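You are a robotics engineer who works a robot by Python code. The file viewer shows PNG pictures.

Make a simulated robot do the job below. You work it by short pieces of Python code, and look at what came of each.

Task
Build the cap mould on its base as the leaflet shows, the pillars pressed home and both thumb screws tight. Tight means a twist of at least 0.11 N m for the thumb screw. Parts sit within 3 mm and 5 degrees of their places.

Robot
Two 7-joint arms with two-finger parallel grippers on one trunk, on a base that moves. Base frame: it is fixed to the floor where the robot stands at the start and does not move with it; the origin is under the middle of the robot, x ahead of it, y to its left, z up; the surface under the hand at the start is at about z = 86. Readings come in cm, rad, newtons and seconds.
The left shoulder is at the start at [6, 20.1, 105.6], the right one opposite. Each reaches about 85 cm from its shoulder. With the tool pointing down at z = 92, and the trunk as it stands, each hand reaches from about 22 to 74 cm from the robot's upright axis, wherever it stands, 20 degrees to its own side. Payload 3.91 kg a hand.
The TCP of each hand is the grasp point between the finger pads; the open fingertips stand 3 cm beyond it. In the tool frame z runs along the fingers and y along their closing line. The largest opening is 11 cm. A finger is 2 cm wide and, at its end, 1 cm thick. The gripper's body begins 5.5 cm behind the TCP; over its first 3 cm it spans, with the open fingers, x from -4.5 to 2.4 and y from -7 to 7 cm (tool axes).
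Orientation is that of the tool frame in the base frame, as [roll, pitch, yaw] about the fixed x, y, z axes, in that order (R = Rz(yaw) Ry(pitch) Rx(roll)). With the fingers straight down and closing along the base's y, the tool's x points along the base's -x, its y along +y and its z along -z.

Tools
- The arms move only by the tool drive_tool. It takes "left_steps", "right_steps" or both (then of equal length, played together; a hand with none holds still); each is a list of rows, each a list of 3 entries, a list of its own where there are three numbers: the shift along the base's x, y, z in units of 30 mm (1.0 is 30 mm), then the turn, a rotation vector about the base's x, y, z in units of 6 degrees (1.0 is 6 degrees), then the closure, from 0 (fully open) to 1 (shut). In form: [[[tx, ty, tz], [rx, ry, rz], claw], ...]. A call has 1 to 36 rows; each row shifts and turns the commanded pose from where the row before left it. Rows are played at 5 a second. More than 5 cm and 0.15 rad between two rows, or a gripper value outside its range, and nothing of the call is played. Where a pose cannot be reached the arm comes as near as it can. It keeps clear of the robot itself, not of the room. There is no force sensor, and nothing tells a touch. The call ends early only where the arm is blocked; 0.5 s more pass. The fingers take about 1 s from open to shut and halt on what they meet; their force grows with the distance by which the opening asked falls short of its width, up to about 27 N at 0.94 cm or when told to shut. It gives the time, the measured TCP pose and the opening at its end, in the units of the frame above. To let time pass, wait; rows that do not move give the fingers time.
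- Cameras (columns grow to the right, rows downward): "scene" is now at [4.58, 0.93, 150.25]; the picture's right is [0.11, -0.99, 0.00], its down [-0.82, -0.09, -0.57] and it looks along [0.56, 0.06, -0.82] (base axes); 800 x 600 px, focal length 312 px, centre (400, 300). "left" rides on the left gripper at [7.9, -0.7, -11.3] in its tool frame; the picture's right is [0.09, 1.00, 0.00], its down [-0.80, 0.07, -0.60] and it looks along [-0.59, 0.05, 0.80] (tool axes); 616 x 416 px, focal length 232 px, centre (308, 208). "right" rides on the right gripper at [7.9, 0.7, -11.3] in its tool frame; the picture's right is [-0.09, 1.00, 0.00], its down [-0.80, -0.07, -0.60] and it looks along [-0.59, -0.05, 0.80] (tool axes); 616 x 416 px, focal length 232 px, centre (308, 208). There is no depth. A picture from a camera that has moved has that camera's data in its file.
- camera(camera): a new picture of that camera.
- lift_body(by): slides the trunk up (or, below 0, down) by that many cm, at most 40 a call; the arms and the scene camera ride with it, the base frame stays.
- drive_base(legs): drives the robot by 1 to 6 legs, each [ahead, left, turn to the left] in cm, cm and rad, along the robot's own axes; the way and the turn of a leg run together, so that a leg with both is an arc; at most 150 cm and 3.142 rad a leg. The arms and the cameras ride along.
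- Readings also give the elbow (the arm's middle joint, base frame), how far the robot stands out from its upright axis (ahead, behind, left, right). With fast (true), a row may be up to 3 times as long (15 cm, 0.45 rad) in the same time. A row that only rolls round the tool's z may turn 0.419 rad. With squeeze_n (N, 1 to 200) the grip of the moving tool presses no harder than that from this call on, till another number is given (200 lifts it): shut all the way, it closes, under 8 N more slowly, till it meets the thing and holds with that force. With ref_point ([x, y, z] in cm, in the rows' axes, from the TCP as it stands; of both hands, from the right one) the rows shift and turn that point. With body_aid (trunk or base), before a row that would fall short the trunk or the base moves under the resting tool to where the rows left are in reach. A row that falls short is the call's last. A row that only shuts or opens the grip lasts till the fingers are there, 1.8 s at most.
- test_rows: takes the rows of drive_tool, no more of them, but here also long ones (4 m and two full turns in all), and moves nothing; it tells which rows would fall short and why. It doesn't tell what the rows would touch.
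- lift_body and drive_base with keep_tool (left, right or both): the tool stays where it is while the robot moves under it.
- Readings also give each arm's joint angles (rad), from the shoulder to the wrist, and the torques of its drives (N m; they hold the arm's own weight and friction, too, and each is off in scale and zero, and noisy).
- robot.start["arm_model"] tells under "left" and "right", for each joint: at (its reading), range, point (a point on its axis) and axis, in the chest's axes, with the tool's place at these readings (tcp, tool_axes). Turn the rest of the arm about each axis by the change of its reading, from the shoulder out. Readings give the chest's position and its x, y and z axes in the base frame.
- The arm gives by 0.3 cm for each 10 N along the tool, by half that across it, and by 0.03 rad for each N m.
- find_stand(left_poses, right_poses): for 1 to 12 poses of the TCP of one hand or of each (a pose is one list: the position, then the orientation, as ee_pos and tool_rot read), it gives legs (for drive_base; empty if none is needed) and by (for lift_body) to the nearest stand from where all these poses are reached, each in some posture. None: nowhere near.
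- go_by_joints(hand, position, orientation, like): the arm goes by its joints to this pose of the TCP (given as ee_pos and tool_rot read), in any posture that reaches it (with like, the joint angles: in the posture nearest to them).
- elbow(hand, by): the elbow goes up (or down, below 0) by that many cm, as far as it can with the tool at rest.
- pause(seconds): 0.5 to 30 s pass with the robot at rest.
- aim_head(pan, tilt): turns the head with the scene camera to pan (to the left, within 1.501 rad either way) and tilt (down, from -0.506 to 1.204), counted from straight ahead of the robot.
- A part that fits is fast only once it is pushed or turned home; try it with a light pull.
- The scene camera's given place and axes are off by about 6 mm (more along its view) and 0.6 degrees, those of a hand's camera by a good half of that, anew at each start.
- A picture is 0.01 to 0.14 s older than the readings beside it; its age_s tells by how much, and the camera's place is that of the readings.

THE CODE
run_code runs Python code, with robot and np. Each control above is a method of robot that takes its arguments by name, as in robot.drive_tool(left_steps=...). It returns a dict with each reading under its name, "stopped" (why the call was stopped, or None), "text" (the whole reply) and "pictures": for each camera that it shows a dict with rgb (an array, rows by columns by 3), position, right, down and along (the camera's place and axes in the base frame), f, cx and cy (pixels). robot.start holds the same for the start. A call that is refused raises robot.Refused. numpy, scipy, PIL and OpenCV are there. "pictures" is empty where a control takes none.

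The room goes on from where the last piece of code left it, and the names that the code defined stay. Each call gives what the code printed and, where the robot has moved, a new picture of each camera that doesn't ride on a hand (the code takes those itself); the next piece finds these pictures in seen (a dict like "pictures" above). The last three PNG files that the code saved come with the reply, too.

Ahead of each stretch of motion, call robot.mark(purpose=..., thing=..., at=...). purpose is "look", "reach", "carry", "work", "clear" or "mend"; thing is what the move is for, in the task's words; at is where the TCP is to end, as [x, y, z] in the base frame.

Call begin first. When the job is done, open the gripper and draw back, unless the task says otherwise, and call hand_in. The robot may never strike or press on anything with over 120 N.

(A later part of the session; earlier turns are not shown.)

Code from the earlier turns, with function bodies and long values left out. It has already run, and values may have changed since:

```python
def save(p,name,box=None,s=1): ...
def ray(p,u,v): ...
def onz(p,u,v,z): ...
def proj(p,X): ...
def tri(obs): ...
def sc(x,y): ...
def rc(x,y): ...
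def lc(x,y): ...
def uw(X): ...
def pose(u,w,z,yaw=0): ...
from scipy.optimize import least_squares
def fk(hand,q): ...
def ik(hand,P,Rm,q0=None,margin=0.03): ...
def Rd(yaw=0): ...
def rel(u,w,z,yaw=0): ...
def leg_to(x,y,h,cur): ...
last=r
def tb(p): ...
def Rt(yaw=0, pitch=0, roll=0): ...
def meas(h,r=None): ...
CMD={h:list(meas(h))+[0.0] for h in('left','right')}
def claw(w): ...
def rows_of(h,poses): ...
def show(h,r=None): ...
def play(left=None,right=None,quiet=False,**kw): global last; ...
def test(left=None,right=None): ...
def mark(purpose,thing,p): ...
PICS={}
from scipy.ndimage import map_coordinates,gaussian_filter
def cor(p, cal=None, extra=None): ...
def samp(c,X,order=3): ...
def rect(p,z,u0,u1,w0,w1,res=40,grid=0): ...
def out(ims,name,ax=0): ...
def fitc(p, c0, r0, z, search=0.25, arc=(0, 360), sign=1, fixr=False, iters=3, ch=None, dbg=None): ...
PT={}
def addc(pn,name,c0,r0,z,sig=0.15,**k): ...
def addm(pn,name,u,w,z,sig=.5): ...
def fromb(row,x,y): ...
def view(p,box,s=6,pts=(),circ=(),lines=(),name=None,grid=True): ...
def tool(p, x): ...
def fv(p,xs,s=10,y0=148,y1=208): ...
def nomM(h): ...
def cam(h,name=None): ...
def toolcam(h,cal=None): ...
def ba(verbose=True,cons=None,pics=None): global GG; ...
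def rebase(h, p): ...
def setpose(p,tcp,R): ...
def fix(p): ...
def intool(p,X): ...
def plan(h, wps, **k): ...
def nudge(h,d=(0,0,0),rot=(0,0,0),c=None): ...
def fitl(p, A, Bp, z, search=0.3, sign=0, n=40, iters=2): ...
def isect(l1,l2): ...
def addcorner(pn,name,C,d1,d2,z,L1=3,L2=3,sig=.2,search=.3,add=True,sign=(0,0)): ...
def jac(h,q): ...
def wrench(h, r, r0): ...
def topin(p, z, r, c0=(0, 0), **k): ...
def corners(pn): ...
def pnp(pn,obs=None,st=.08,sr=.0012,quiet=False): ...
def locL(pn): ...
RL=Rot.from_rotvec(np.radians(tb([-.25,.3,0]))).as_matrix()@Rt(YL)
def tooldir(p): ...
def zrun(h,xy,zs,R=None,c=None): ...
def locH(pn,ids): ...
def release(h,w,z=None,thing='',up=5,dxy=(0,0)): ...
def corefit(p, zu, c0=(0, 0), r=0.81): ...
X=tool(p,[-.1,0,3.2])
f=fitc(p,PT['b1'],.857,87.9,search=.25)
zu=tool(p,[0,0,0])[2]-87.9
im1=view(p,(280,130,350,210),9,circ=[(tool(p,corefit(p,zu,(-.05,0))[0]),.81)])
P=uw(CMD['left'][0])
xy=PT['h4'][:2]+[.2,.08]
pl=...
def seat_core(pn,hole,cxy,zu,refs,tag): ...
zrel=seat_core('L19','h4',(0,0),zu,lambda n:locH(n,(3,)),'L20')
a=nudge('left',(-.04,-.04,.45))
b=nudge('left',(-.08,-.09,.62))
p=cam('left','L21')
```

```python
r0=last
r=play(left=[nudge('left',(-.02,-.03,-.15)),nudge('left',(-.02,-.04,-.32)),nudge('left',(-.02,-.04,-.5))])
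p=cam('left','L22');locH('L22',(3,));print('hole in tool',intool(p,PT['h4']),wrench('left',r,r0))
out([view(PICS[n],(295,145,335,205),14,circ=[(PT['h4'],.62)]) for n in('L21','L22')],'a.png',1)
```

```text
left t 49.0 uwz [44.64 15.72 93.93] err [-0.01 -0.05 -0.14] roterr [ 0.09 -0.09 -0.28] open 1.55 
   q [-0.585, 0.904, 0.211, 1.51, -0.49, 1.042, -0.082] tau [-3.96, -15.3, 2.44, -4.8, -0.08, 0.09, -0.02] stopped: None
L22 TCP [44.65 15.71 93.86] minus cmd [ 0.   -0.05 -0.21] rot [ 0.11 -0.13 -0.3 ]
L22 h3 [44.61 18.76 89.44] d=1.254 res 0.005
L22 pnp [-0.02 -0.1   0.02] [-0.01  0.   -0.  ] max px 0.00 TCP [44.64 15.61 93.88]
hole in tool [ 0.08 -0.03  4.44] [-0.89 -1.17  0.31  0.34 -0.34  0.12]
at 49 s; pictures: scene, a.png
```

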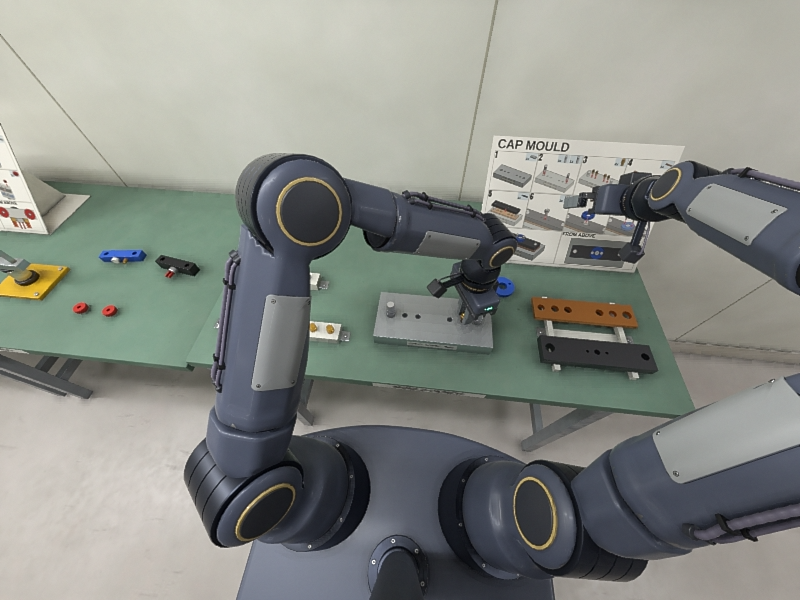

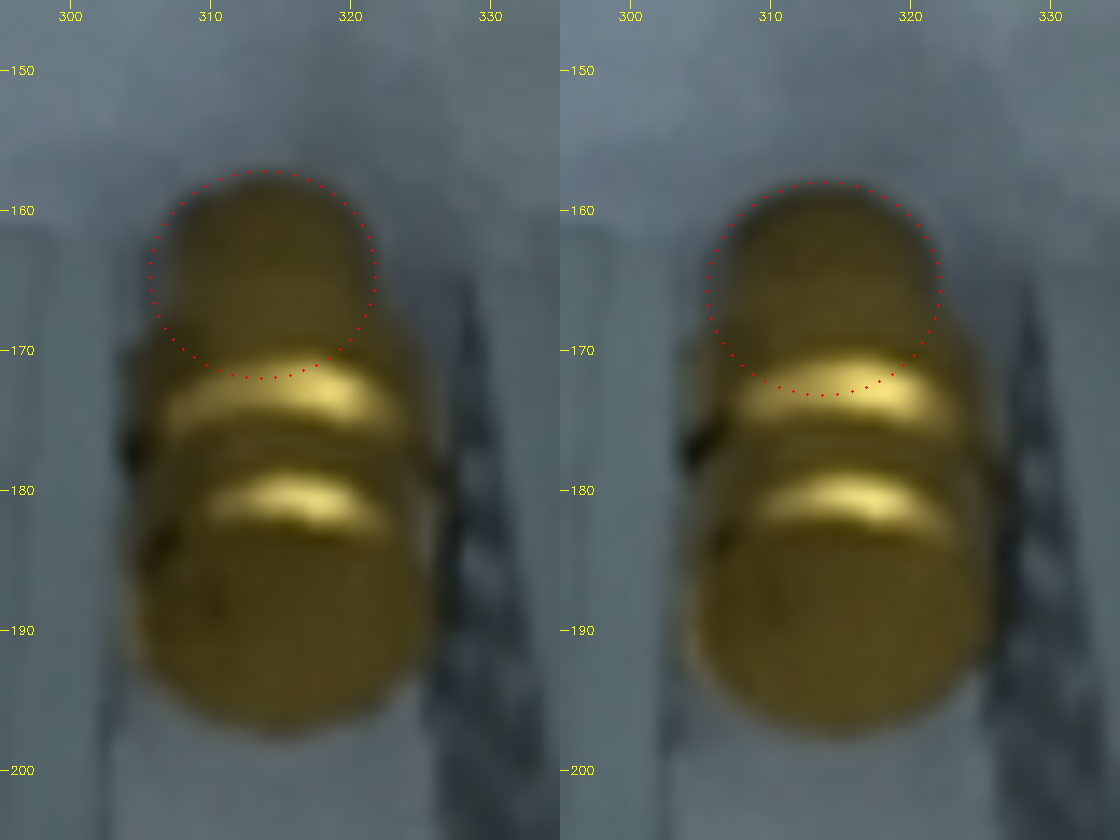

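```python
P=uw(CMD['left'][0]);xy=P[:2]+[-.04,.07]
mark('carry','core',tb([*PT['h4'][:2],92.7]))
r=play(left=zrun('left',xy,[93.7,93.3,92.95,92.65]))
p=cam('left','L23');locH('L23',(3,));print('hole in tool',intool(p,PT['h4']),wrench('left',r,r0))
out([view(PICS[n],(295,145,335,205),14,circ=[(PT[h]*[1,1,0]+[0,0,z],.8),(PT[h]*[1,1,0]+[0,0,z+1.6],.68,(0,255,0))]) for n,h,z in(('L18','g0',87.9),('L23','h4',89.44))],'a.png',1)
```

```text
left t 50.0 uwz [44.58 15.76 92.74] err [-0.03 -0.07  0.09] roterr [-0.1  -0.36 -0.22] open 1.55 
   q [-0.581, 0.918, 0.202, 1.529, -0.501, 1.004, -0.075] tau [-3.85, -15.01, 1.84, -3.35, -0.05, 0.57, 0.01] stopped: None
L23 TCP [44.54 15.77 92.68] minus cmd [-0.07 -0.06  0.03] rot [-0.05 -0.32 -0.31]
L23 h3 [44.63 18.69 89.44] d=1.258 res 0.007
L23 pnp [-0.03 -0.04  0.  ] [-0.  0. -0.] max px 0.00 TCP [44.51 15.73 92.69]
hole in tool [-0.07  0.02  3.25] [ 2.71 -4.43  1.08  0.47  0.3   0.01]
at 50 s; pictures: scene, a.png
```

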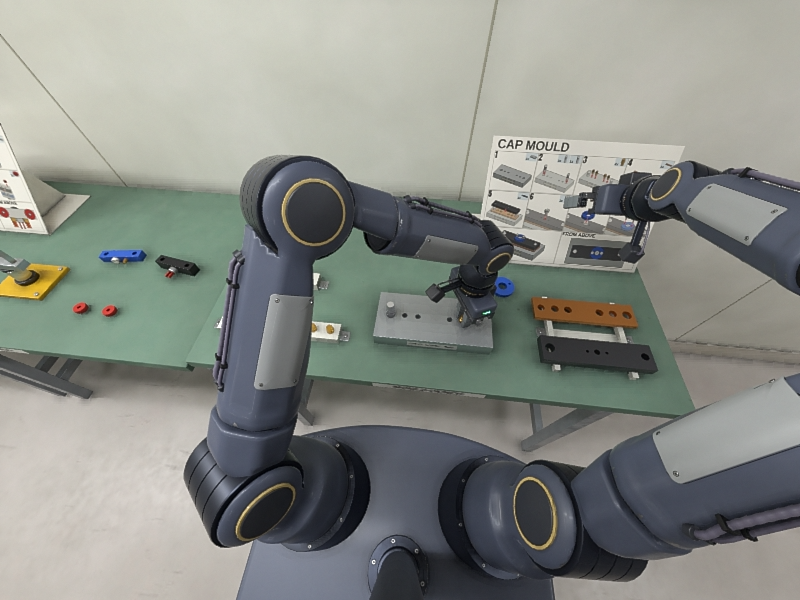

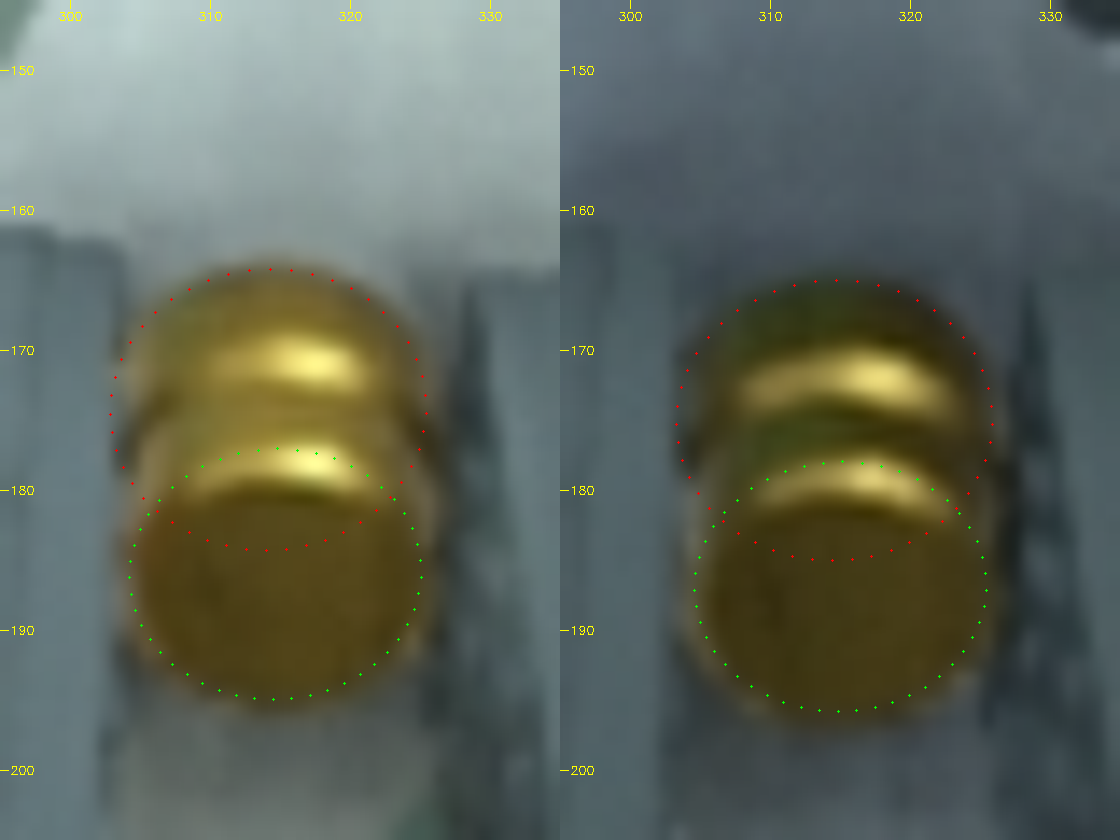

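```python
def relpush(h,w,thing,push=.25,back=.15):
    P=uw(CMD[h][0]);R=CMD[h][1];c=CMD[h][2]
    mark('clear',thing,tb(P+[0,0,5]))
    return play(**{h:([(tb(P-[0,0,push]),R,c)] if push else [])+[(tb(P+[0,0,back]),R,c),(tb(P+[0,0,back]),R,claw(w))]},quiet=True)
def fetch_core(gi,tag):
    P=uw(CMD['left'][0]);G=PT['g%d'%gi];g=np.array([G[0]+.06,G[1],91.25])
    mid=[(tb([41.5,35,98.3]),None,None)] if P[1]<27 else [(tb([41.5,36,98.2]),None,None)]
    pl=plan('left',[(tb([P[0],P[1],98.5]),None,None)]+mid+[(tb([g[0],g[1],96.]),RL,None),(tb(g),None,None)],v=3.8,blend=1.5)
    assert test(left=pl)
    mark('reach','core',tb(g));play(left=pl)
    p=cam('left',tag+'r');zu=tool(p,[0,0,0])[2]-87.9;c,res=corefit(p,zu,intool(p,G)[:2],r=.8);print('core in tool',c,res)
    assert res<.03 and np.abs(c[:2]).max()<.45
    d=tooldir(p)@[c[0],c[1],0];a=nudge('left',(d[0]*.8,d[1]*.8,0))
    play(left=[(a[0],a[1],1.0)],quiet=True)
    p=cam('left',tag+'g');zu=(zu+tool(p,[0,0,0])[2]-87.9)/2;c,res=corefit(p,zu,(0,0),r=.8);print('gripped',c,res,p['open'])
    assert 1.4<p['open']<1.7
    return c
def carry_core(hole,c,off,tag,refs):
    P=uw(CMD['left'][0]);xy=PT[hole][:2]+off;zh=89.44+c[2]+1.55+.4+.15
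    mid=[(tb([40.5,37,99.3]),None,None)]+([(tb([42.5,25,99.]),None,None)] if xy[1]<22 else [])
    pl=plan('left',[(tb(P+[0,0,4.5]),None,None)]+mid+[(tb([*xy,98.4]),None,None),(tb([*xy,zh]),None,None)],v=3.8,blend=1.3)
    assert test(left=pl)
    mark('carry','core',tb([*xy,92.7]));play(left=pl);p=cam('left',tag);refs(tag)
    print('hole in tool',intool(p,PT[hole]))
    return p
relpush('left',2.8,'core')
c=fetch_core(1,'L24')
p=carry_core('h3',c,[.12,.14],'L25',lambda n:locH(n,(2,)))
out([view(PICS[n],(295,140,335,205),14,circ=[(PT[h]*[1,1,0]+[0,0,z],r_)]) for n,h,z,r_ in(('L24g','g1',87.9,.8),('L25','h3',89.44,.62))],'a.png',1);save(p,'l.png',s=2)
```

```text
15 rows: every row is in reach
left t 55.3 uwz [39.93 53.44 91.3 ] err [-0.18  0.07  0.05] roterr [-0.1  -0.36 -0.22] open 2.85 
   q [0.154, 0.319, -0.009, 2.108, -0.522, 0.724, -0.901] tau [-3.05, -10.13, 1.62, -3.05, 0.0, 0.12, -0.03] stopped: None
L24r TCP [39.94 53.47 91.3 ] minus cmd [-0.18  0.1   0.05] rot [-0.07 -0.33 -0.3 ]
core in tool [-0.06  0.03  3.4 ] 0.006
L24g TCP [40.06 53.42 91.29] minus cmd [-0.11  0.09  0.04] rot [-0.03 -0.22 -0.31]
gripped [-0.07  0.02  3.39] 0.005 1.54
14 rows: every row is in reach
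left t 60.0 uwz [44.82 18.88 94.88] err [ 0.1   0.09 -0.05] roterr [-0.05 -0.21 -0.22] open 1.54 
   q [-0.52, 0.833, 0.229, 1.583, -0.508, 1.035, -0.113] tau [-4.77, -14.69, 2.69, -4.76, -0.03, 0.13, 0.02] stopped: None
L25 TCP [44.86 18.9  94.86] minus cmd [ 0.14  0.11 -0.08] rot [ 0.01 -0.25 -0.25]
L25 h2 [44.73 25.92 89.44] d=1.274 res 0.005
L25 pnp [-0.03 -0.05 -0.01] [-0.  0. -0.] max px 0.00 TCP [44.83 18.85 94.85]
hole in tool [-0.06 -0.27  5.41]
at 60 s; pictures: scene, a.png, l.png
```

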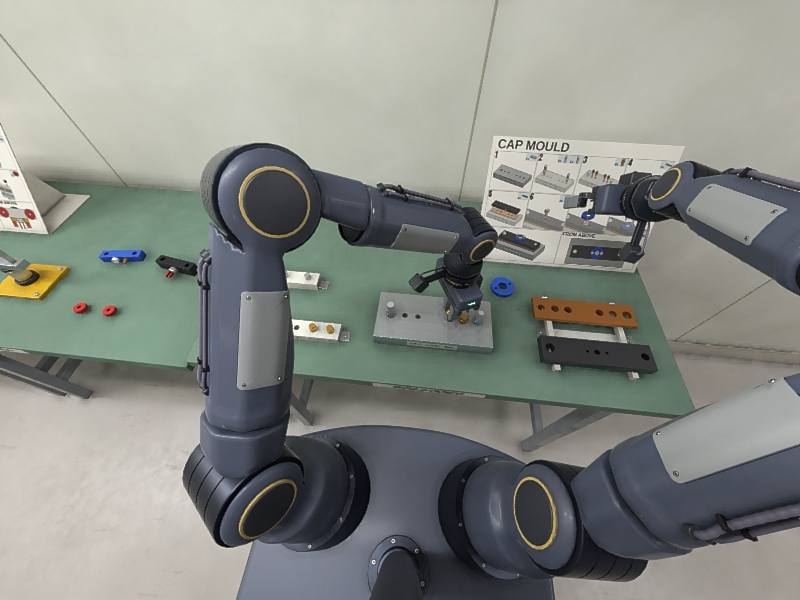

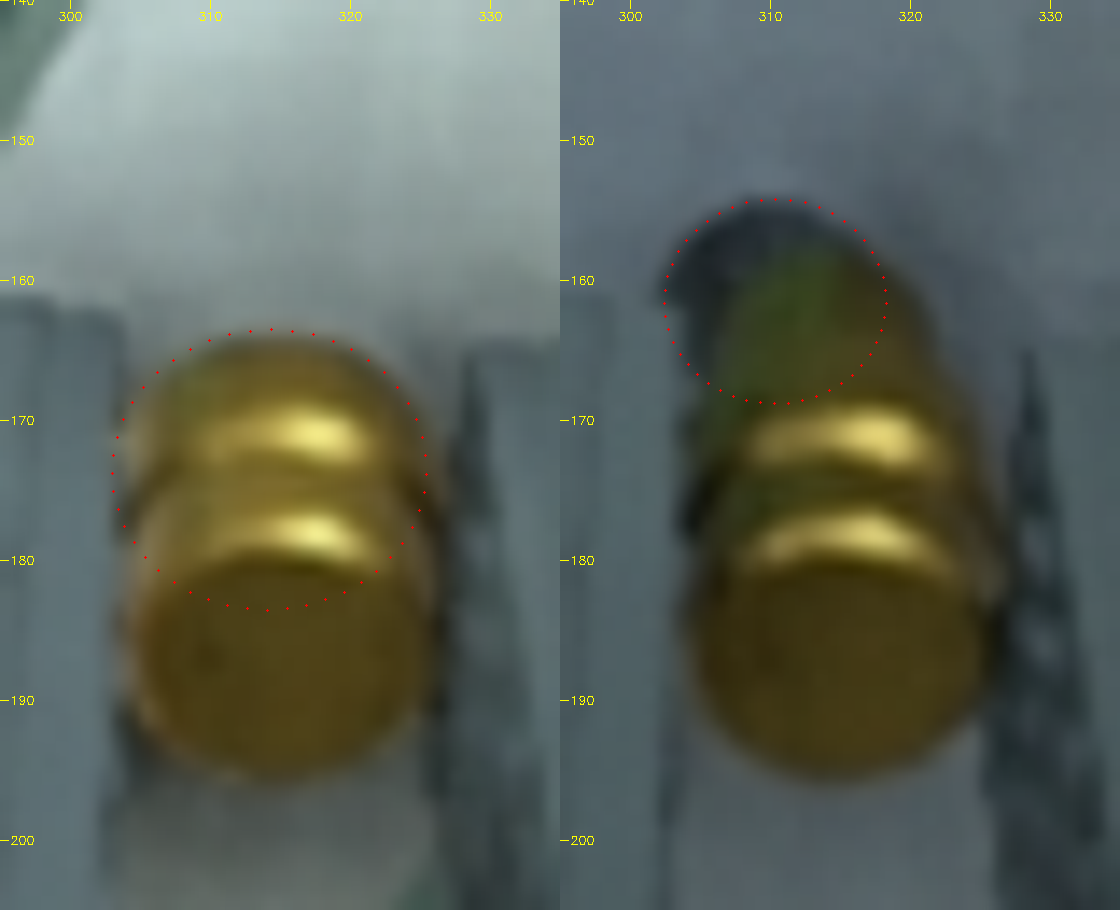

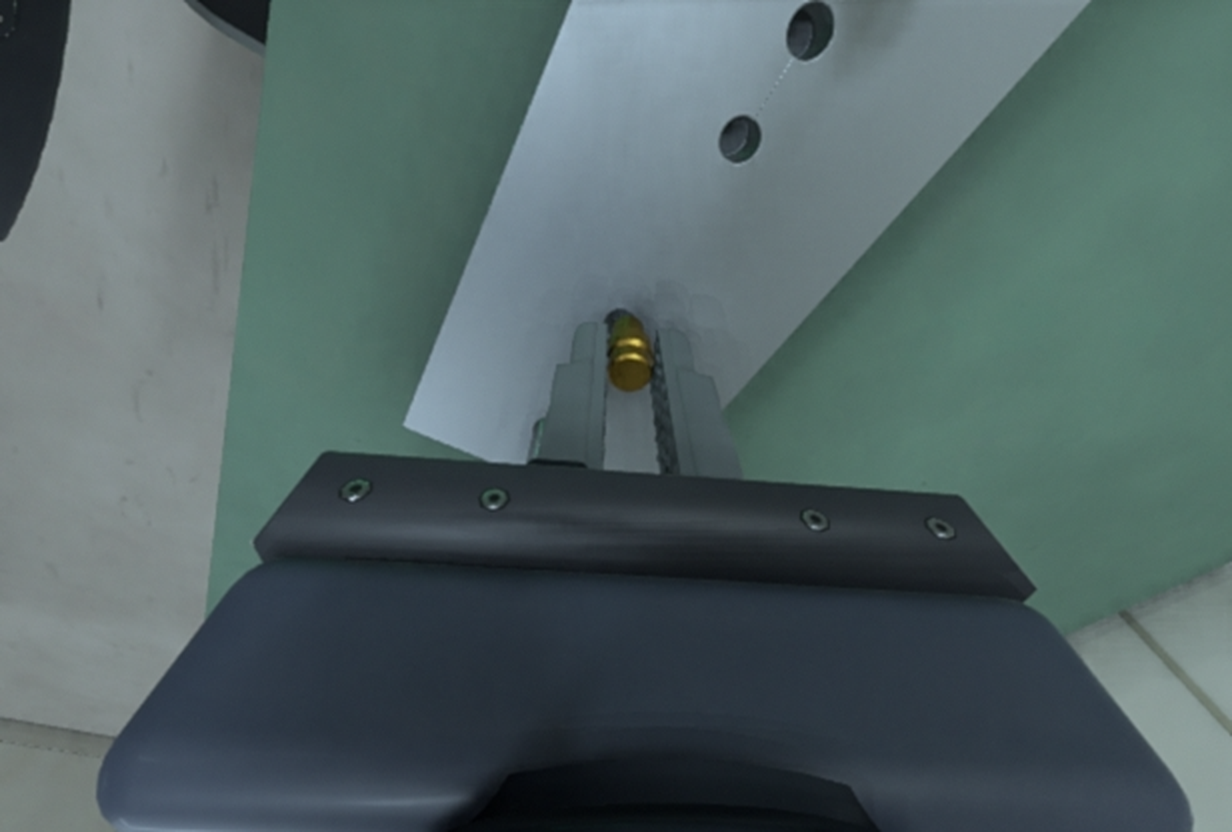

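```python
def baseframe():
    c=(PT['h0']+PT['h5'])/2;e2=PT['h0']-PT['h5'];e2[2]=0;e2/=np.linalg.norm(e2);e1=np.array([e2[1],-e2[0],0]);return c,e1,e2
BC,E1,E2=baseframe();print(BC,E2,[((PT[k]-BC)@E1,(PT[k]-BC)@E2) for k in('cFL','cBL','h1','h2','h3','h4')])
BH=[(PT['cFL']-BC)@E1,(PT['cBL']-BC)@E1,((PT['cFL']+PT['cBL'])/2-BC)@E2]
def bp(a,b,z=0): return BC+a*E1+b*E2+[0,0,z]
def visible(p,uv,wide=0):
    u,v=uv[...,0],uv[...,1];h=p['open']/2
    body=(v>(222+(u-160)*.066 if p['cam']=='left' else 250-(u-150)*.045))&(u>100)&(u<530)|(v>260)
    fing=(v>150)&(np.abs(u-(315 if p['cam']=='left' else 309))<h*15.5+26+wide+(v-150)*(.16+.075*h))
    return (u>6)&(u<610)&(v>5)&~body&~fing
def edgepts(p,A,Bp,search=.22,step=.25,sign=0,mask=None):
    c=cor(p);n=int(np.linalg.norm(Bp-A)/step)+1;base=np.linspace(A,Bp,n);ok=visible(p,proj(c,base))&((base-c['position'])@c['along']>1)
    if mask is not None: ok&=mask(base,proj(c,base))
    base=base[ok]
    if len(base)<4: return np.zeros((0,2))
    d=(Bp-A)/np.linalg.norm(Bp-A);nr=np.array([-d[1],d[0],0]);rs=np.linspace(-search,search,45)
    I=gaussian_filter(samp(c,base[:,None,:]+rs[None,:,None]*nr),(0,1.5,0),mode='nearest');G=np.gradient(I,axis=1)
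    g=np.linalg.norm(G,axis=-1) if sign==0 else sign*G.sum(-1)
    k=np.argmax(g[:,1:-1],1)+1;ii=np.arange(len(base));a,b,e=g[ii,k-1],g[ii,k],g[ii,k+1]
    rr=rs[k]+np.clip(.5*(a-e)/np.minimum(a-2*b+e,-1e-9),-1,1)*(rs[1]-rs[0]);good=(k>2)&(k<42)&(b>.3)
    return proj(c,(base+rr[:,None]*nr)[good])
def backz(c,uv,z):
    d=c['along']+np.outer((uv[:,0]-c['cx'])/c['f'],c['right'])+np.outer((uv[:,1]-c['cy'])/c['f'],c['down']);return c['position']+d*((z-c['position'][2])/d[:,2])[:,None]
def locE(pn,lines,holes=(),quiet=False,mask=None,search=.3):
    p=PICS[pn];p['extra']=np.zeros(6)
    for it in range(2):
        E=[(A,Bp,edgepts(p,A+(Bp-A)*.4/np.linalg.norm(Bp-A),Bp-(Bp-A)*.4/np.linalg.norm(Bp-A),search if it==0 else .12,mask=mask)) for A,Bp in lines];E=[e for e in E if len(e[2])]
        H=[]
        for X,r_ in holes:
            if visible(p,proj(cor(p),X+np.array([[r_,0,0],[-r_,0,0],[0,r_,0],[0,-r_,0]])*1.2)).all():
                f=fitc(p,X,r_,X[2],search=.25 if it==0 else .15)
                if f and f['rms']<.02: H.append((X,f['uv']))
        def f(e):
            c=cor(p,extra=e);r=[e[:3]/.1,e[3:]/.001]
            for A,Bp,uv in E:
                d=(Bp-A)/np.linalg.norm(Bp-A);r.append((backz(c,uv,A[2])-A)@np.array([-d[1],d[0],0])/(.012*np.sqrt(max(len(uv)/3,1))))
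            for X,uv in H: r.append((proj(c,X)-uv)/.12)
            return np.concatenate(r)
        s=least_squares(f,p['extra'],loss='soft_l1',f_scale=.5,x_scale=[.1]*3+[.001]*3);p['extra']=s.x
    c=cor(p)
    if not quiet: print(pn,'loc',s.x[:3],np.degrees(s.x[3:]),'TCP',tool(p,[0,0,0]),'edges',[(len(uv),round(float(np.median((backz(c,uv,A[2])-A)@np.cross([0,0,1],(Bp-A)/np.linalg.norm(Bp-A)))),3)) for A,Bp,uv in E],'holes',[np.round(proj(c,X)-uv,2).tolist() for X,uv in H])
def baselines():
    a,b,l=BH;return [(bp(a,l),bp(a,-l)),(bp(b,l),bp(b,-l)),(bp(a,l),bp(b,l)),(bp(a,-l),bp(b,-l))]
FREE=[1,2,3]
def locB(pn,ids=None): locE(pn,baselines(),[(PT['h%d'%i],.625) for i in (FREE if ids is None else ids)])
for n,h,ids in(('L5','h0',[]),('L7','h0',[]),('L13','h5',[2,3,4]),('L15','h5',[2,3,4]),('L19','h4',[2,3]),('L20a','h4',[2,3]),('L21','h4',[2,3]),('L22','h4',[2,3]),('L23','h4',[2,3]),('L25','h3',[1,2])):
    locB(n,ids);print('    hole in tool',intool(PICS[n],PT[h]))
```

```text
[44.64 22.26 89.44] [0.01 1.   0.  ] [(np.float64(-5.983320077089936), np.float64(13.018503837262752)), (np.float64(6.011701154043038), np.float64(13.01310769939998)), (np.float64(0.006483825063026319), np.float64(6.623701074075775)), (np.float64(0.01043708115641568), np.float64(3.6034939930512513)), (np.float64(0.0009557073750020749), np.float64(-3.6088457982745963)), (np.float64(-0.0030203776558460228), np.float64(-6.605229522511026))]
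L5 loc [-0.06  0.01 -0.  ] [0.   0.01 0.02] TCP [44.78 31.98 98.33] edges [(70, -0.001), (14, -0.0), (45, -0.002)] holes []
    hole in tool [0.1  0.05 8.89]
L7 loc [-0.11 -0.01 -0.06] [0.   0.01 0.04] TCP [44.73 32.09 94.03] edges [(53, 0.0), (15, 0.002), (45, -0.001)] holes []
    hole in tool [-0.01  0.02  4.59]
L13 loc [-0.02  0.01 -0.03] [ 0.02 -0.02 -0.01] TCP [44.32 12.19 97.4 ] edges [(40, 0.001), (63, -0.003), (13, -0.006)] holes [[-0.05, 0.0], [-0.06, 0.03]]
    hole in tool [0.16 0.31 7.97]
L15 loc [ 0.04 -0.09 -0.01] [ 0.01 -0.02 -0.03] TCP [44.54 12.41 94.07] edges [(40, 0.002), (62, -0.002), (14, -0.005)] holes [[-0.02, 0.04], [0.01, 0.02]]
    hole in tool [0.04 0.01 4.63]
L19 loc [-0.03  0.01 -0.03] [ 0.06 -0.02 -0.01] TCP [44.55 15.5  94.97] edges [(52, 0.002), (61, -0.001), (17, -0.004)] holes [[-0.05, 0.1]]
    hole in tool [0.14 0.06 5.54]
L20a loc [-0.04 -0.1  -0.04] [ 0.02 -0.01  0.01] TCP [44.64 15.76 94.29] edges [(53, 0.003), (61, -0.001), (18, -0.005)] holes [[-0.02, 0.24]]
    hole in tool [-0.03 -0.14  4.85]
L21 loc [-0.06 -0.01 -0.08] [ 0.08 -0.01 -0.01] TCP [44.55 15.75 94.34] edges [(53, 0.004), (61, -0.002), (17, -0.005)] holes [[-0.04, 0.22]]
    hole in tool [-0.09 -0.02  4.9 ]
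L22 loc [-0.04 -0.09  0.05] [ 0.02 -0.02 -0.  ] TCP [44.62 15.63 93.91] edges [(52, 0.004), (61, -0.002), (17, -0.006)] holes [[-0.04, 0.21]]
    hole in tool [ 0.05 -0.03  4.48]
L23 loc [-0.04 -0.04 -0.01] [ 0.02 -0.01 -0.  ] TCP [44.51 15.74 92.68] edges [(52, 0.003), (61, -0.0), (17, -0.005)] holes [[-0.0, 0.22]]
    hole in tool [-0.09  0.02  3.24]
L25 loc [-0.02 -0.05 -0.09] [ 0.02 -0.   -0.09] TCP [44.83 18.85 94.77] edges [(65, 0.003), (60, 0.0), (12, -0.004)] holes [[0.06, 0.14]]
    hole in tool [-0.07 -0.28  5.33]
at 60 s; pictures: none, as the robot has not moved
```

```python
def align(h,pn,X,tgt,loc,tol=.045,down=.1,nmax=2,gain=1.):
    # shift the hand until the hole X lies on the held part's axis tgt (tool x,y)
    for k in range(nmax+1):
        p=PICS[pn];hin=intool(p,X);e=hin[:2]-tgt;print('  off',e,'depth',round(hin[2],2))
        if np.linalg.norm(e)<tol or k==nmax: return pn,e,hin[2]
        d=tooldir(p)@[e[0],e[1],0]*gain
        play(**{h:[nudge(h,(d[0],d[1],-down))]},quiet=True);pn=pn+'+';cam(h,pn);loc(pn)
def seat2(pn,hole,tgt,zu,zc):
    pn,e,z=align('left',pn,PT[hole],tgt,locB)
    if np.linalg.norm(e)>.08: print('not centred');return pn,False
    p=PICS[pn];d=tooldir(p)@[e[0],e[1],0];P=uw(CMD['left'][0]);xy=P[:2]+d[:2]*.7;z0=P[2]-z;r0=last
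    r=play(left=zrun('left',xy,[z0+zc,z0+zc-.18,z0+zc-.36]),quiet=True);pn+='i';p=cam('left',pn);locB(pn);hin=intool(p,PT[hole]);print('  entry',hin,wrench('left',r,r0)[:3])
    if hin[2]>zc-.17: print('NOT IN');return pn,False
    r=play(left=zrun('left',xy,[z0+zu+.75,z0+zu+.3,z0+zu-.05,z0+zu-.3]),quiet=True);pn+='s';p=cam('left',pn);locB(pn);hin=intool(p,PT[hole]);print('  seated',hin,wrench('left',r,r0)[:3])
    return pn,abs(hin[2]-zu)<.15
FREE=[1,2]
pn,ok=seat2('L25','h3',np.array([-.03,-.02]),3.3,4.87);print(ok)
view(PICS[pn],(285,140,345,205),12,circ=[(PT['h3'],.8 if ok else .62)],name='a.png');
```

```text
off [-0.04 -0.26] depth 5.33
L25+ TCP [44.58 18.7  94.73] minus cmd [ 0.08  0.05 -0.1 ] rot [-0.04 -0.22 -0.32]
L25+ loc [-0.01 -0.01 -0.02] [ 0.1  -0.01 -0.03] TCP [44.57 18.7  94.7 ] edges [(65, 0.006), (62, -0.001), (11, -0.011)] holes [[0.03, 0.13]]
  off [-0.02  0.04] depth 5.27
L25+i TCP [44.59 18.67 93.94] minus cmd [ 0.06  0.01 -0.13] rot [ 0.16 -0.21 -0.44]
L25+i loc [-0.04 -0.03 -0.08] [ 0.01 -0.01  0.06] TCP [44.56 18.64 93.86] edges [(64, 0.003), (61, 0.001), (5, -0.004)] holes [[0.02, 0.05]]
  entry [-0.    0.05  4.42] [ 2.63 -1.72 -0.5 ]
L25+is TCP [44.63 18.73 92.82] minus cmd [0.09 0.08 0.26] rot [ 0.1  -0.47 -0.19]
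L25+is loc [-0.06 -0.05 -0.01] [ 0.01  0.02 -0.05] TCP [44.55 18.67 92.81] edges [(64, 0.004), (61, 0.003)] holes [[0.13, 0.05]]
  seated [-0.03  0.03  3.37] [0.36 3.04 9.86]
True
at 62 s; pictures: scene, a.png
```

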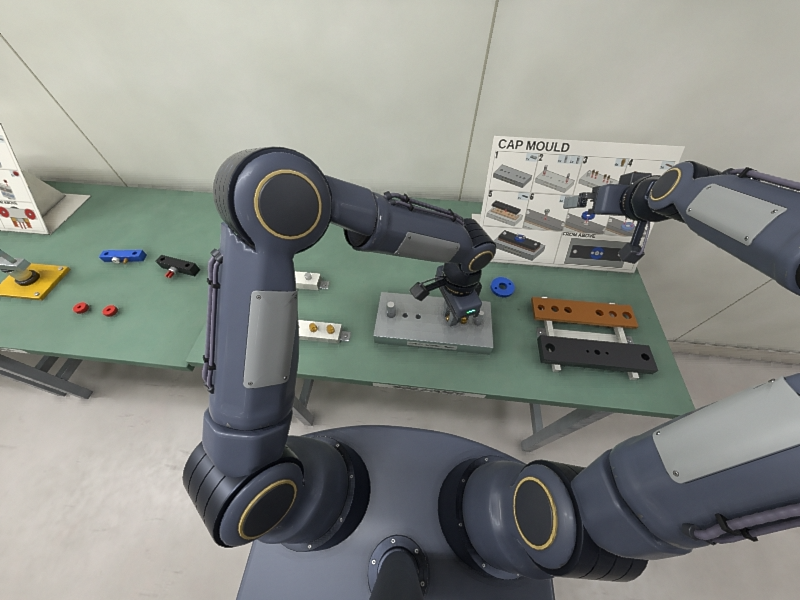

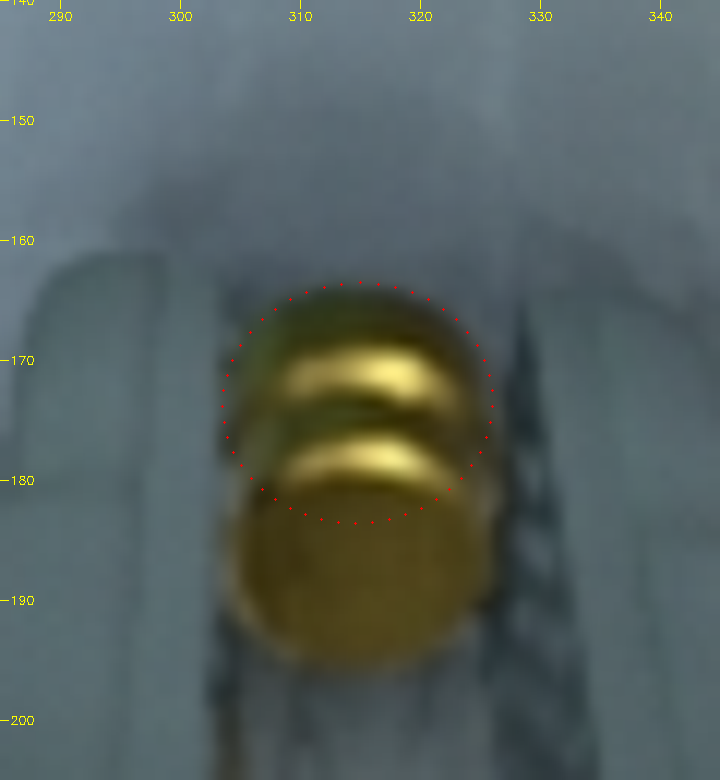

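```python
relpush('left',2.8,'core',push=0,back=.28)
c=fetch_core(2,'L26');FREE=[1]
p=carry_core('h2',c,[0,0],'L27',locB)
pn,ok=seat2('L27','h2',np.array([c[0]+.03,0.005]),c[2],c[2]+1.52);print(ok)
view(PICS[pn],(285,140,345,205),12,circ=[(PT['h2'],.8 if ok else .62)],name='a.png');save(PICS[pn],'l.png',s=2)
```

```text
13 rows: every row is in reach
left t 66.9 uwz [40.16 49.27 91.19] err [ 0.09 -0.12 -0.06] roterr [ 0.16 -0.38 -0.16] open 2.85 
   q [0.073, 0.356, 0.047, 2.131, -0.567, 0.726, -0.721] tau [-3.7, -9.19, 2.23, -3.8, 0.0, 0.1, 0.09] stopped: None
L26r TCP [40.09 49.23 91.22] minus cmd [ 0.02 -0.15 -0.03] rot [ 0.13 -0.39 -0.22]
core in tool [ 0.17 -0.06  3.32] 0.004
L26g TCP [39.87 49.5  91.18] minus cmd [-0.09  0.01 -0.07] rot [ 0.19 -0.31 -0.19]
gripped [-0.13 -0.    3.3 ] 0.007 1.54
11 rows: every row is in reach
left t 70.3 uwz [44.58 25.82 94.71] err [-0.11 -0.05 -0.13] roterr [ 0.16 -0.38 -0.16] open 1.53 
   q [-0.408, 0.698, 0.208, 1.752, -0.52, 0.97, -0.197] tau [-4.34, -13.26, 2.44, -4.31, -0.05, 0.03, 0.04] stopped: None
L27 TCP [44.46 25.86 94.7 ] minus cmd [-0.23 -0.01 -0.14] rot [ 0.21 -0.3  -0.24]
L27 loc [-0.02 -0.06  0.01] [-0.01 -0.    0.  ] TCP [44.44 25.79 94.7 ] edges [(72, 0.004), (42, -0.002), (32, 0.004)] holes [[0.12, -0.08]]
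hole in tool [-0.04  0.26  5.27]
  off [0.06 0.26] depth 5.27
L27+ TCP [44.74 26.08 94.67] minus cmd [-0.16  0.05 -0.07] rot [ 0.14 -0.35 -0.2 ]
L27+ loc [-0.03 -0.1  -0.03] [ 0.    0.   -0.01] TCP [44.71 25.98 94.64] edges [(71, 0.003), (41, -0.002), (32, 0.003)] holes [[0.1, -0.05]]
  off [ 0.01 -0.06] depth 5.2
L27++ TCP [44.67 26.07 94.64] minus cmd [-0.17  0.06  0.  ] rot [ 0.21 -0.33 -0.25]
L27++ loc [-0.   -0.06 -0.06] [-0.    0.    0.02] TCP [44.67 26.01 94.59] edges [(72, 0.004), (41, -0.002), (32, 0.003)] holes [[0.22, -0.03]]
  off [-0.04 -0.05] depth 5.15
L27++i TCP [44.69 25.99 93.96] minus cmd [-0.13  0.01  0.  ] rot [ 0.16 -0.16 -0.17]
L27++i loc [ 0.   -0.01  0.01] [ 0.   -0.   -0.04] TCP [44.68 25.97 93.96] edges [(68, 0.003), (41, -0.0), (31, 0.003)] holes [[0.16, -0.04]]
  entry [-0.1  -0.03  4.53] [-0.49  0.94 -0.87]
L27++is TCP [44.72 26.   92.66] minus cmd [-0.1   0.03  0.17] rot [ 0.19 -0.16 -0.2 ]
L27++is loc [-0.04 -0.06  0.01] [0.   0.01 0.  ] TCP [44.67 25.94 92.66] edges [(63, 0.003), (42, -0.001), (30, 0.002)] holes [[0.18, -0.01]]
  seated [-0.08 -0.01  3.23] [-2.92  3.83  5.06]
True
at 74 s; pictures: scene, a.png, l.png
```

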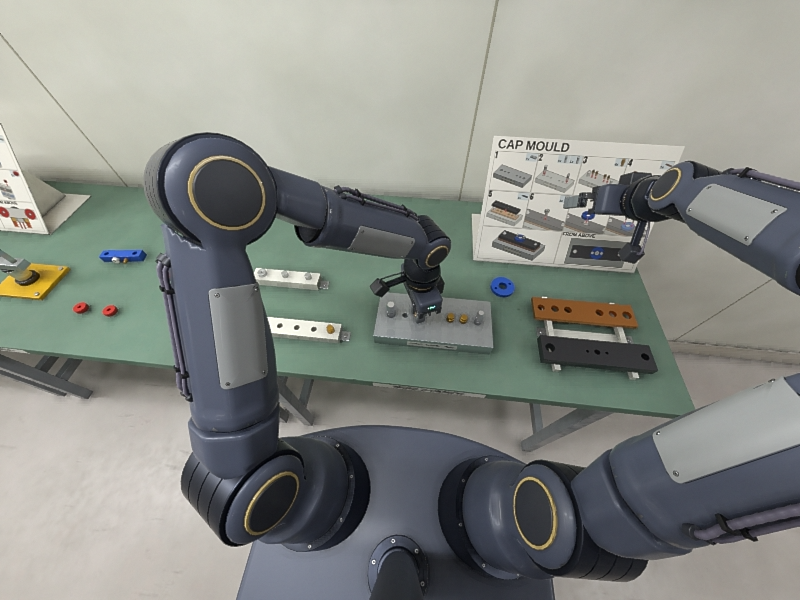

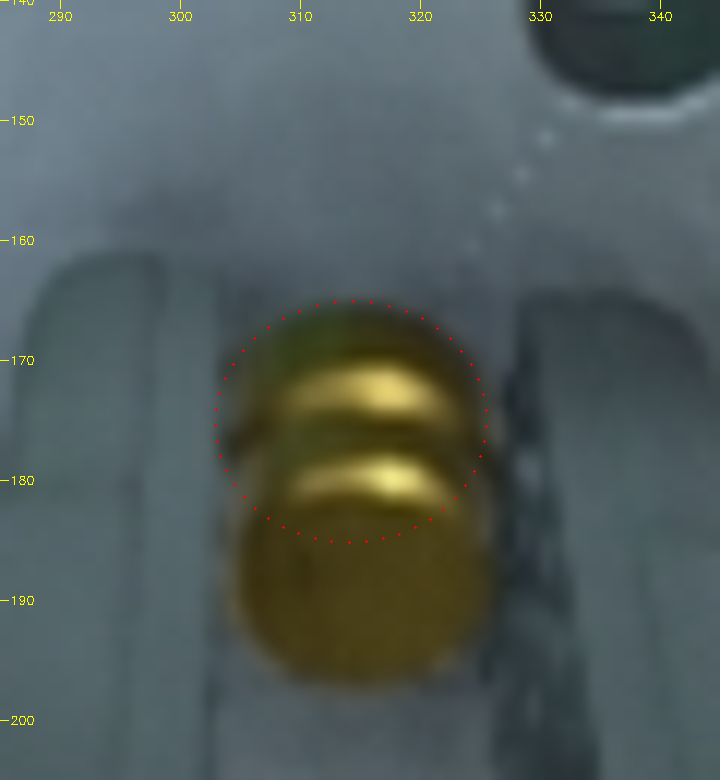

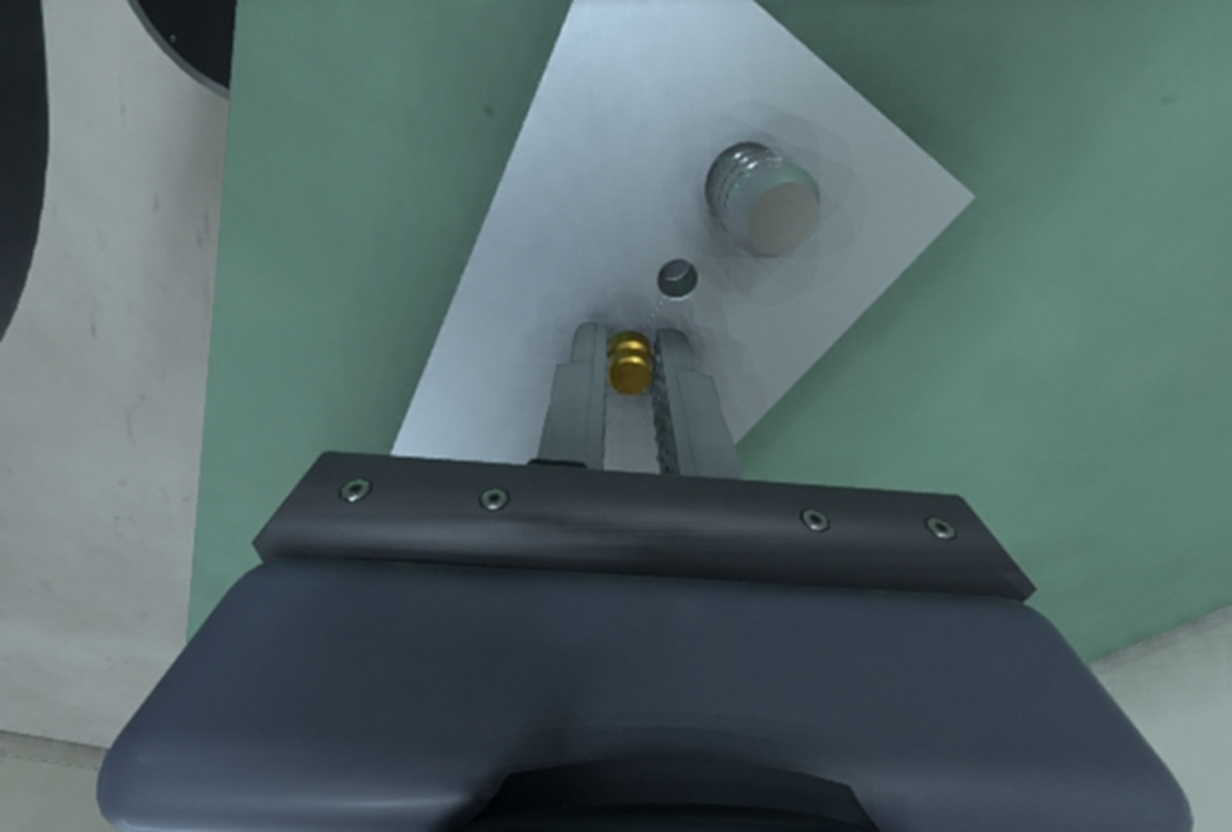

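```python
def carry_core(hole,c,off,tag,refs):
    P=uw(CMD['left'][0]);xy=PT[hole][:2]+off;zh=89.44+c[2]+1.55+.4+.15
    pl=plan('left',[(tb(P+[0,0,4.5]),None,None),(tb([40.8,37,99.8]),None,None),(tb([*xy,99.6]),None,None),(tb([*xy,zh]),None,None)],v=3.4,blend=1.2)
    assert test(left=pl)
    mark('carry','core',tb([*xy,92.7]));play(left=pl);p=cam('left',tag);refs(tag)
    print('hole in tool',intool(p,PT[hole]))
    return p
relpush('left',2.8,'core',push=0.1,back=.2)
c=fetch_core(3,'L28');FREE=[]
p=carry_core('h1',c,[0.1,0.05],'L29',locB)
pn,ok=seat2('L29','h1',np.array([c[0]+.03,0.005]),c[2],c[2]+1.52);print(ok)
view(PICS[pn],(285,140,345,205),12,circ=[(PT['h1'],.8 if ok else .62)],name='a.png');save(PICS[pn],'l.png',s=2)
```

```text
11 rows: every row is in reach
left t 77.7 uwz [39.88 45.4  91.2 ] err [-0.16  0.02 -0.05] roterr [ 0.24 -0.01 -0.16] open 2.84 
   q [-0.019, 0.391, 0.079, 2.142, -0.583, 0.733, -0.578] tau [-3.52, -8.89, 1.93, -3.48, -0.03, 0.08, -0.01] stopped: None
L28r TCP [39.92 45.37 91.25] minus cmd [-0.12 -0.02  0.  ] rot [ 0.28 -0.12 -0.18]
core in tool [-0.04  0.05  3.35] 0.005
L28g TCP [39.92 45.33 91.2 ] minus cmd [-0.17 -0.04 -0.05] rot [ 0.28 -0.09 -0.19]
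gripped [-0.02  0.02  3.33] 0.007 1.53
11 rows: every row is in reach
left t 81.2 uwz [44.84 28.86 94.61] err [ 0.02 -0.08 -0.26] roterr [ 0.24 -0.01 -0.16] open 1.53 
   q [-0.328, 0.656, 0.227, 1.792, -0.541, 0.967, -0.241] tau [-3.92, -13.01, 2.45, -4.22, -0.11, -0.07, -0.04] stopped: None
L29 TCP [44.79 28.84 94.64] minus cmd [-0.03 -0.09 -0.22] rot [ 0.26 -0.01 -0.19]
L29 loc [-0.02 -0.08 -0.  ] [0.   0.   0.02] TCP [44.78 28.77 94.64] edges [(68, 0.001), (29, -0.001), (45, -0.0)] holes []
hole in tool [0.12 0.02 5.2 ]
  off [0.1  0.02] depth 5.2
L29+ TCP [44.85 28.85 94.58] minus cmd [ 0.05 -0.19 -0.19] rot [ 0.26 -0.02 -0.23]
L29+ loc [ 0.01  0.   -0.02] [ 0.01 -0.    0.04] TCP [44.86 28.86 94.55] edges [(68, 0.0), (29, -0.0), (45, -0.002)] holes []
  off [ 0.06 -0.1 ] depth 5.12
L29++ TCP [44.69 28.97 94.51] minus cmd [ 0.01 -0.08 -0.16] rot [ 0.28 -0.07 -0.17]
L29++ loc [-0.04  0.03 -0.03] [0.01 0.   0.01] TCP [44.65 29.   94.48] edges [(66, 0.001), (29, -0.0), (45, 0.0)] holes []
  off [-0.16  0.03] depth 5.04
not centred
False
at 82 s; pictures: scene, a.png, l.png
```

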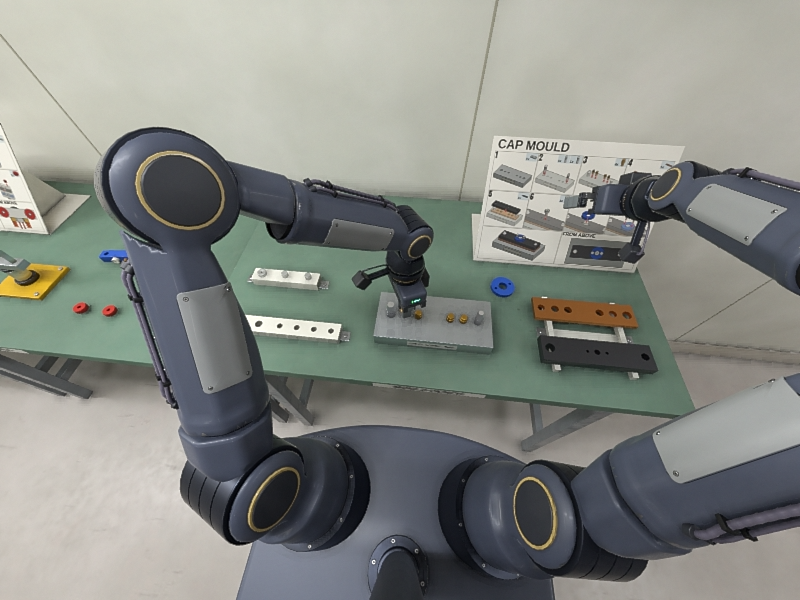

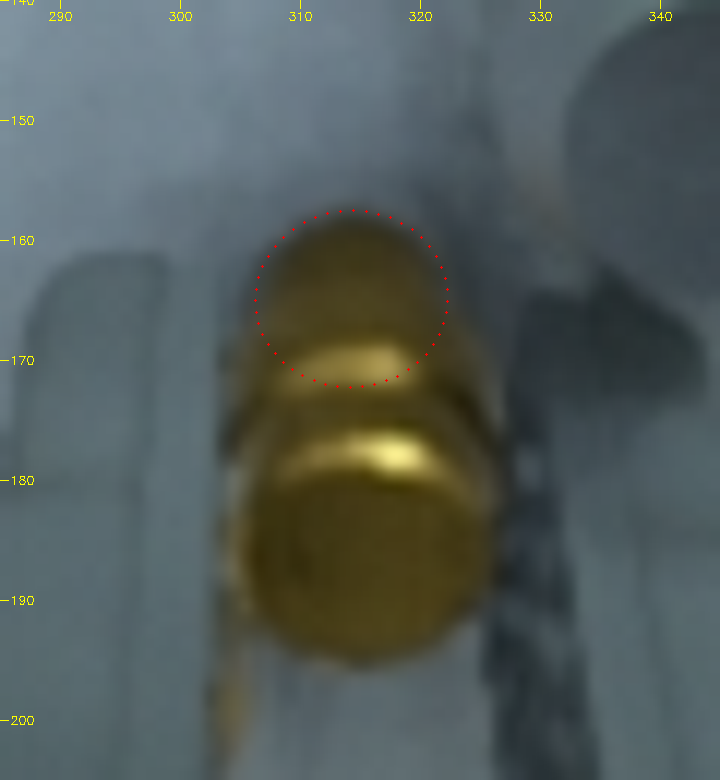

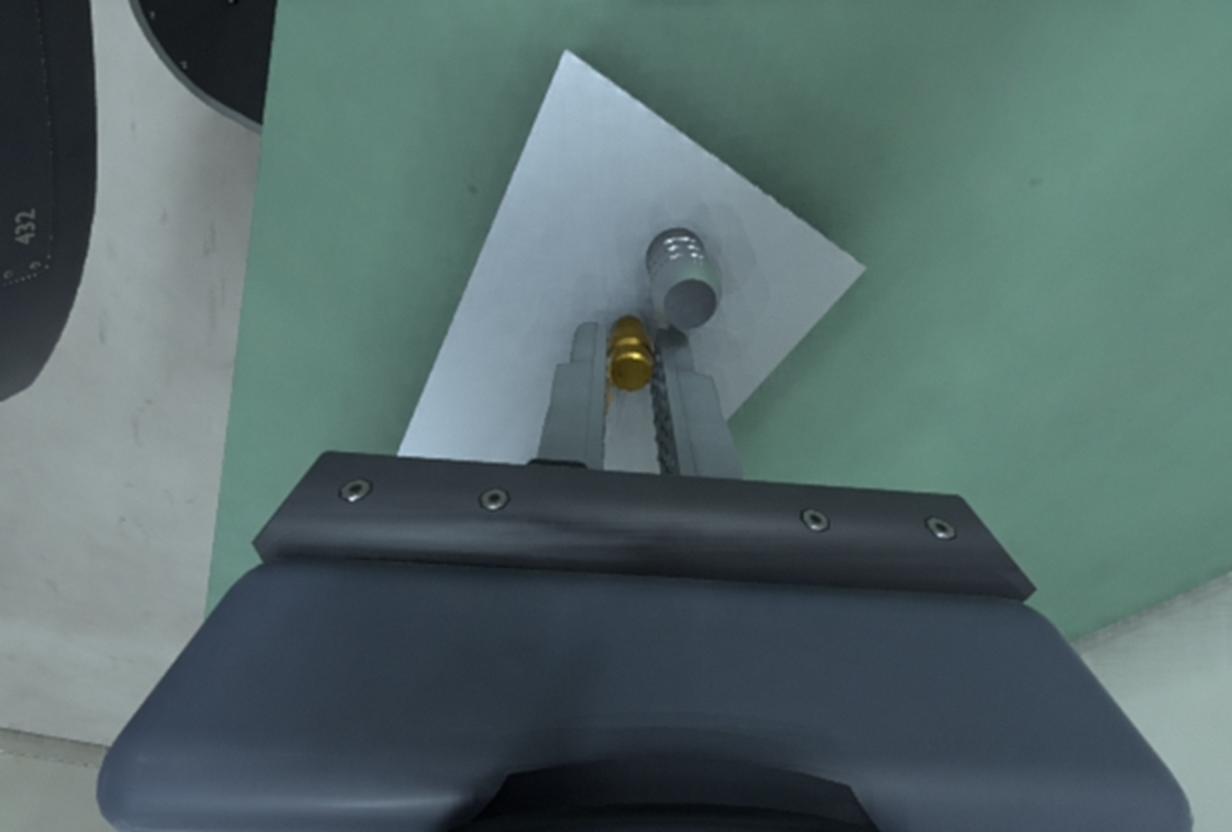

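```python
def enter(h,pn,X,tgt,loc,zc,zu,gain=.7,push=.3,over=.3,tag='i'):
    p=PICS[pn];hin=intool(p,X);e=hin[:2]-tgt;d=tooldir(p)@[e[0],e[1],0];P=uw(CMD[h][0]);xy=P[:2]+d[:2]*gain;z0=P[2]-hin[2];r0=last
    zs=[z0+zc+.08,z0+zc-push*.4,z0+zc-push]
    r=play(**{h:zrun(h,xy,zs)},quiet=True);pn+=tag;p=cam(h,pn);loc(pn);hin=intool(p,X);print('  entry',hin,wrench(h,r,r0)[:3])
    if hin[2]>zc-push*.5: print('NOT IN');return pn,False
    n=max(2,int(np.ceil((zc-push-zu+over)/.42)))
    r=play(**{h:zrun(h,xy,z0+np.linspace(zc-push,zu-over,n+1)[1:])},quiet=True);pn+='s';p=cam(h,pn);loc(pn);hin=intool(p,X);print('  seated',hin,wrench(h,r,r0)[:3])
    return pn,abs(hin[2]-zu)<.15
pn,ok=enter('left',pn,PT['h1'],np.array([c[0]+.03,0.005]),locB,c[2]+1.5,c[2],gain=.65,push=.35);print(ok)
view(PICS[pn],(285,140,345,205),12,circ=[(PT['h1'],.8 if ok else .62)],name='a.png');
```

```text
L29++i TCP [44.74 28.99 93.89] minus cmd [-0.01  0.03 -0.22] rot [ 0.31 -0.03 -0.2 ]
L29++i loc [-0.04 -0.12  0.01] [0.   0.   0.01] TCP [44.69 28.87 93.9 ] edges [(65, 0.001), (30, -0.0), (45, -0.002)] holes []
  entry [-0.01  0.05  4.46] [-0.13  1.06  1.19]
L29++is TCP [44.69 28.87 92.81] minus cmd [-0.05 -0.1   0.16] rot [ 0.44 -0.1  -0.17]
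L29++is loc [-0.01 -0.04 -0.04] [0.   0.   0.01] TCP [44.68 28.83 92.77] edges [(60, -0.0), (30, 0.0), (45, 0.001)] holes []
  seated [0.02 0.06 3.33] [-0.65  5.31  7.03]
True
at 84 s; pictures: scene, a.png
```

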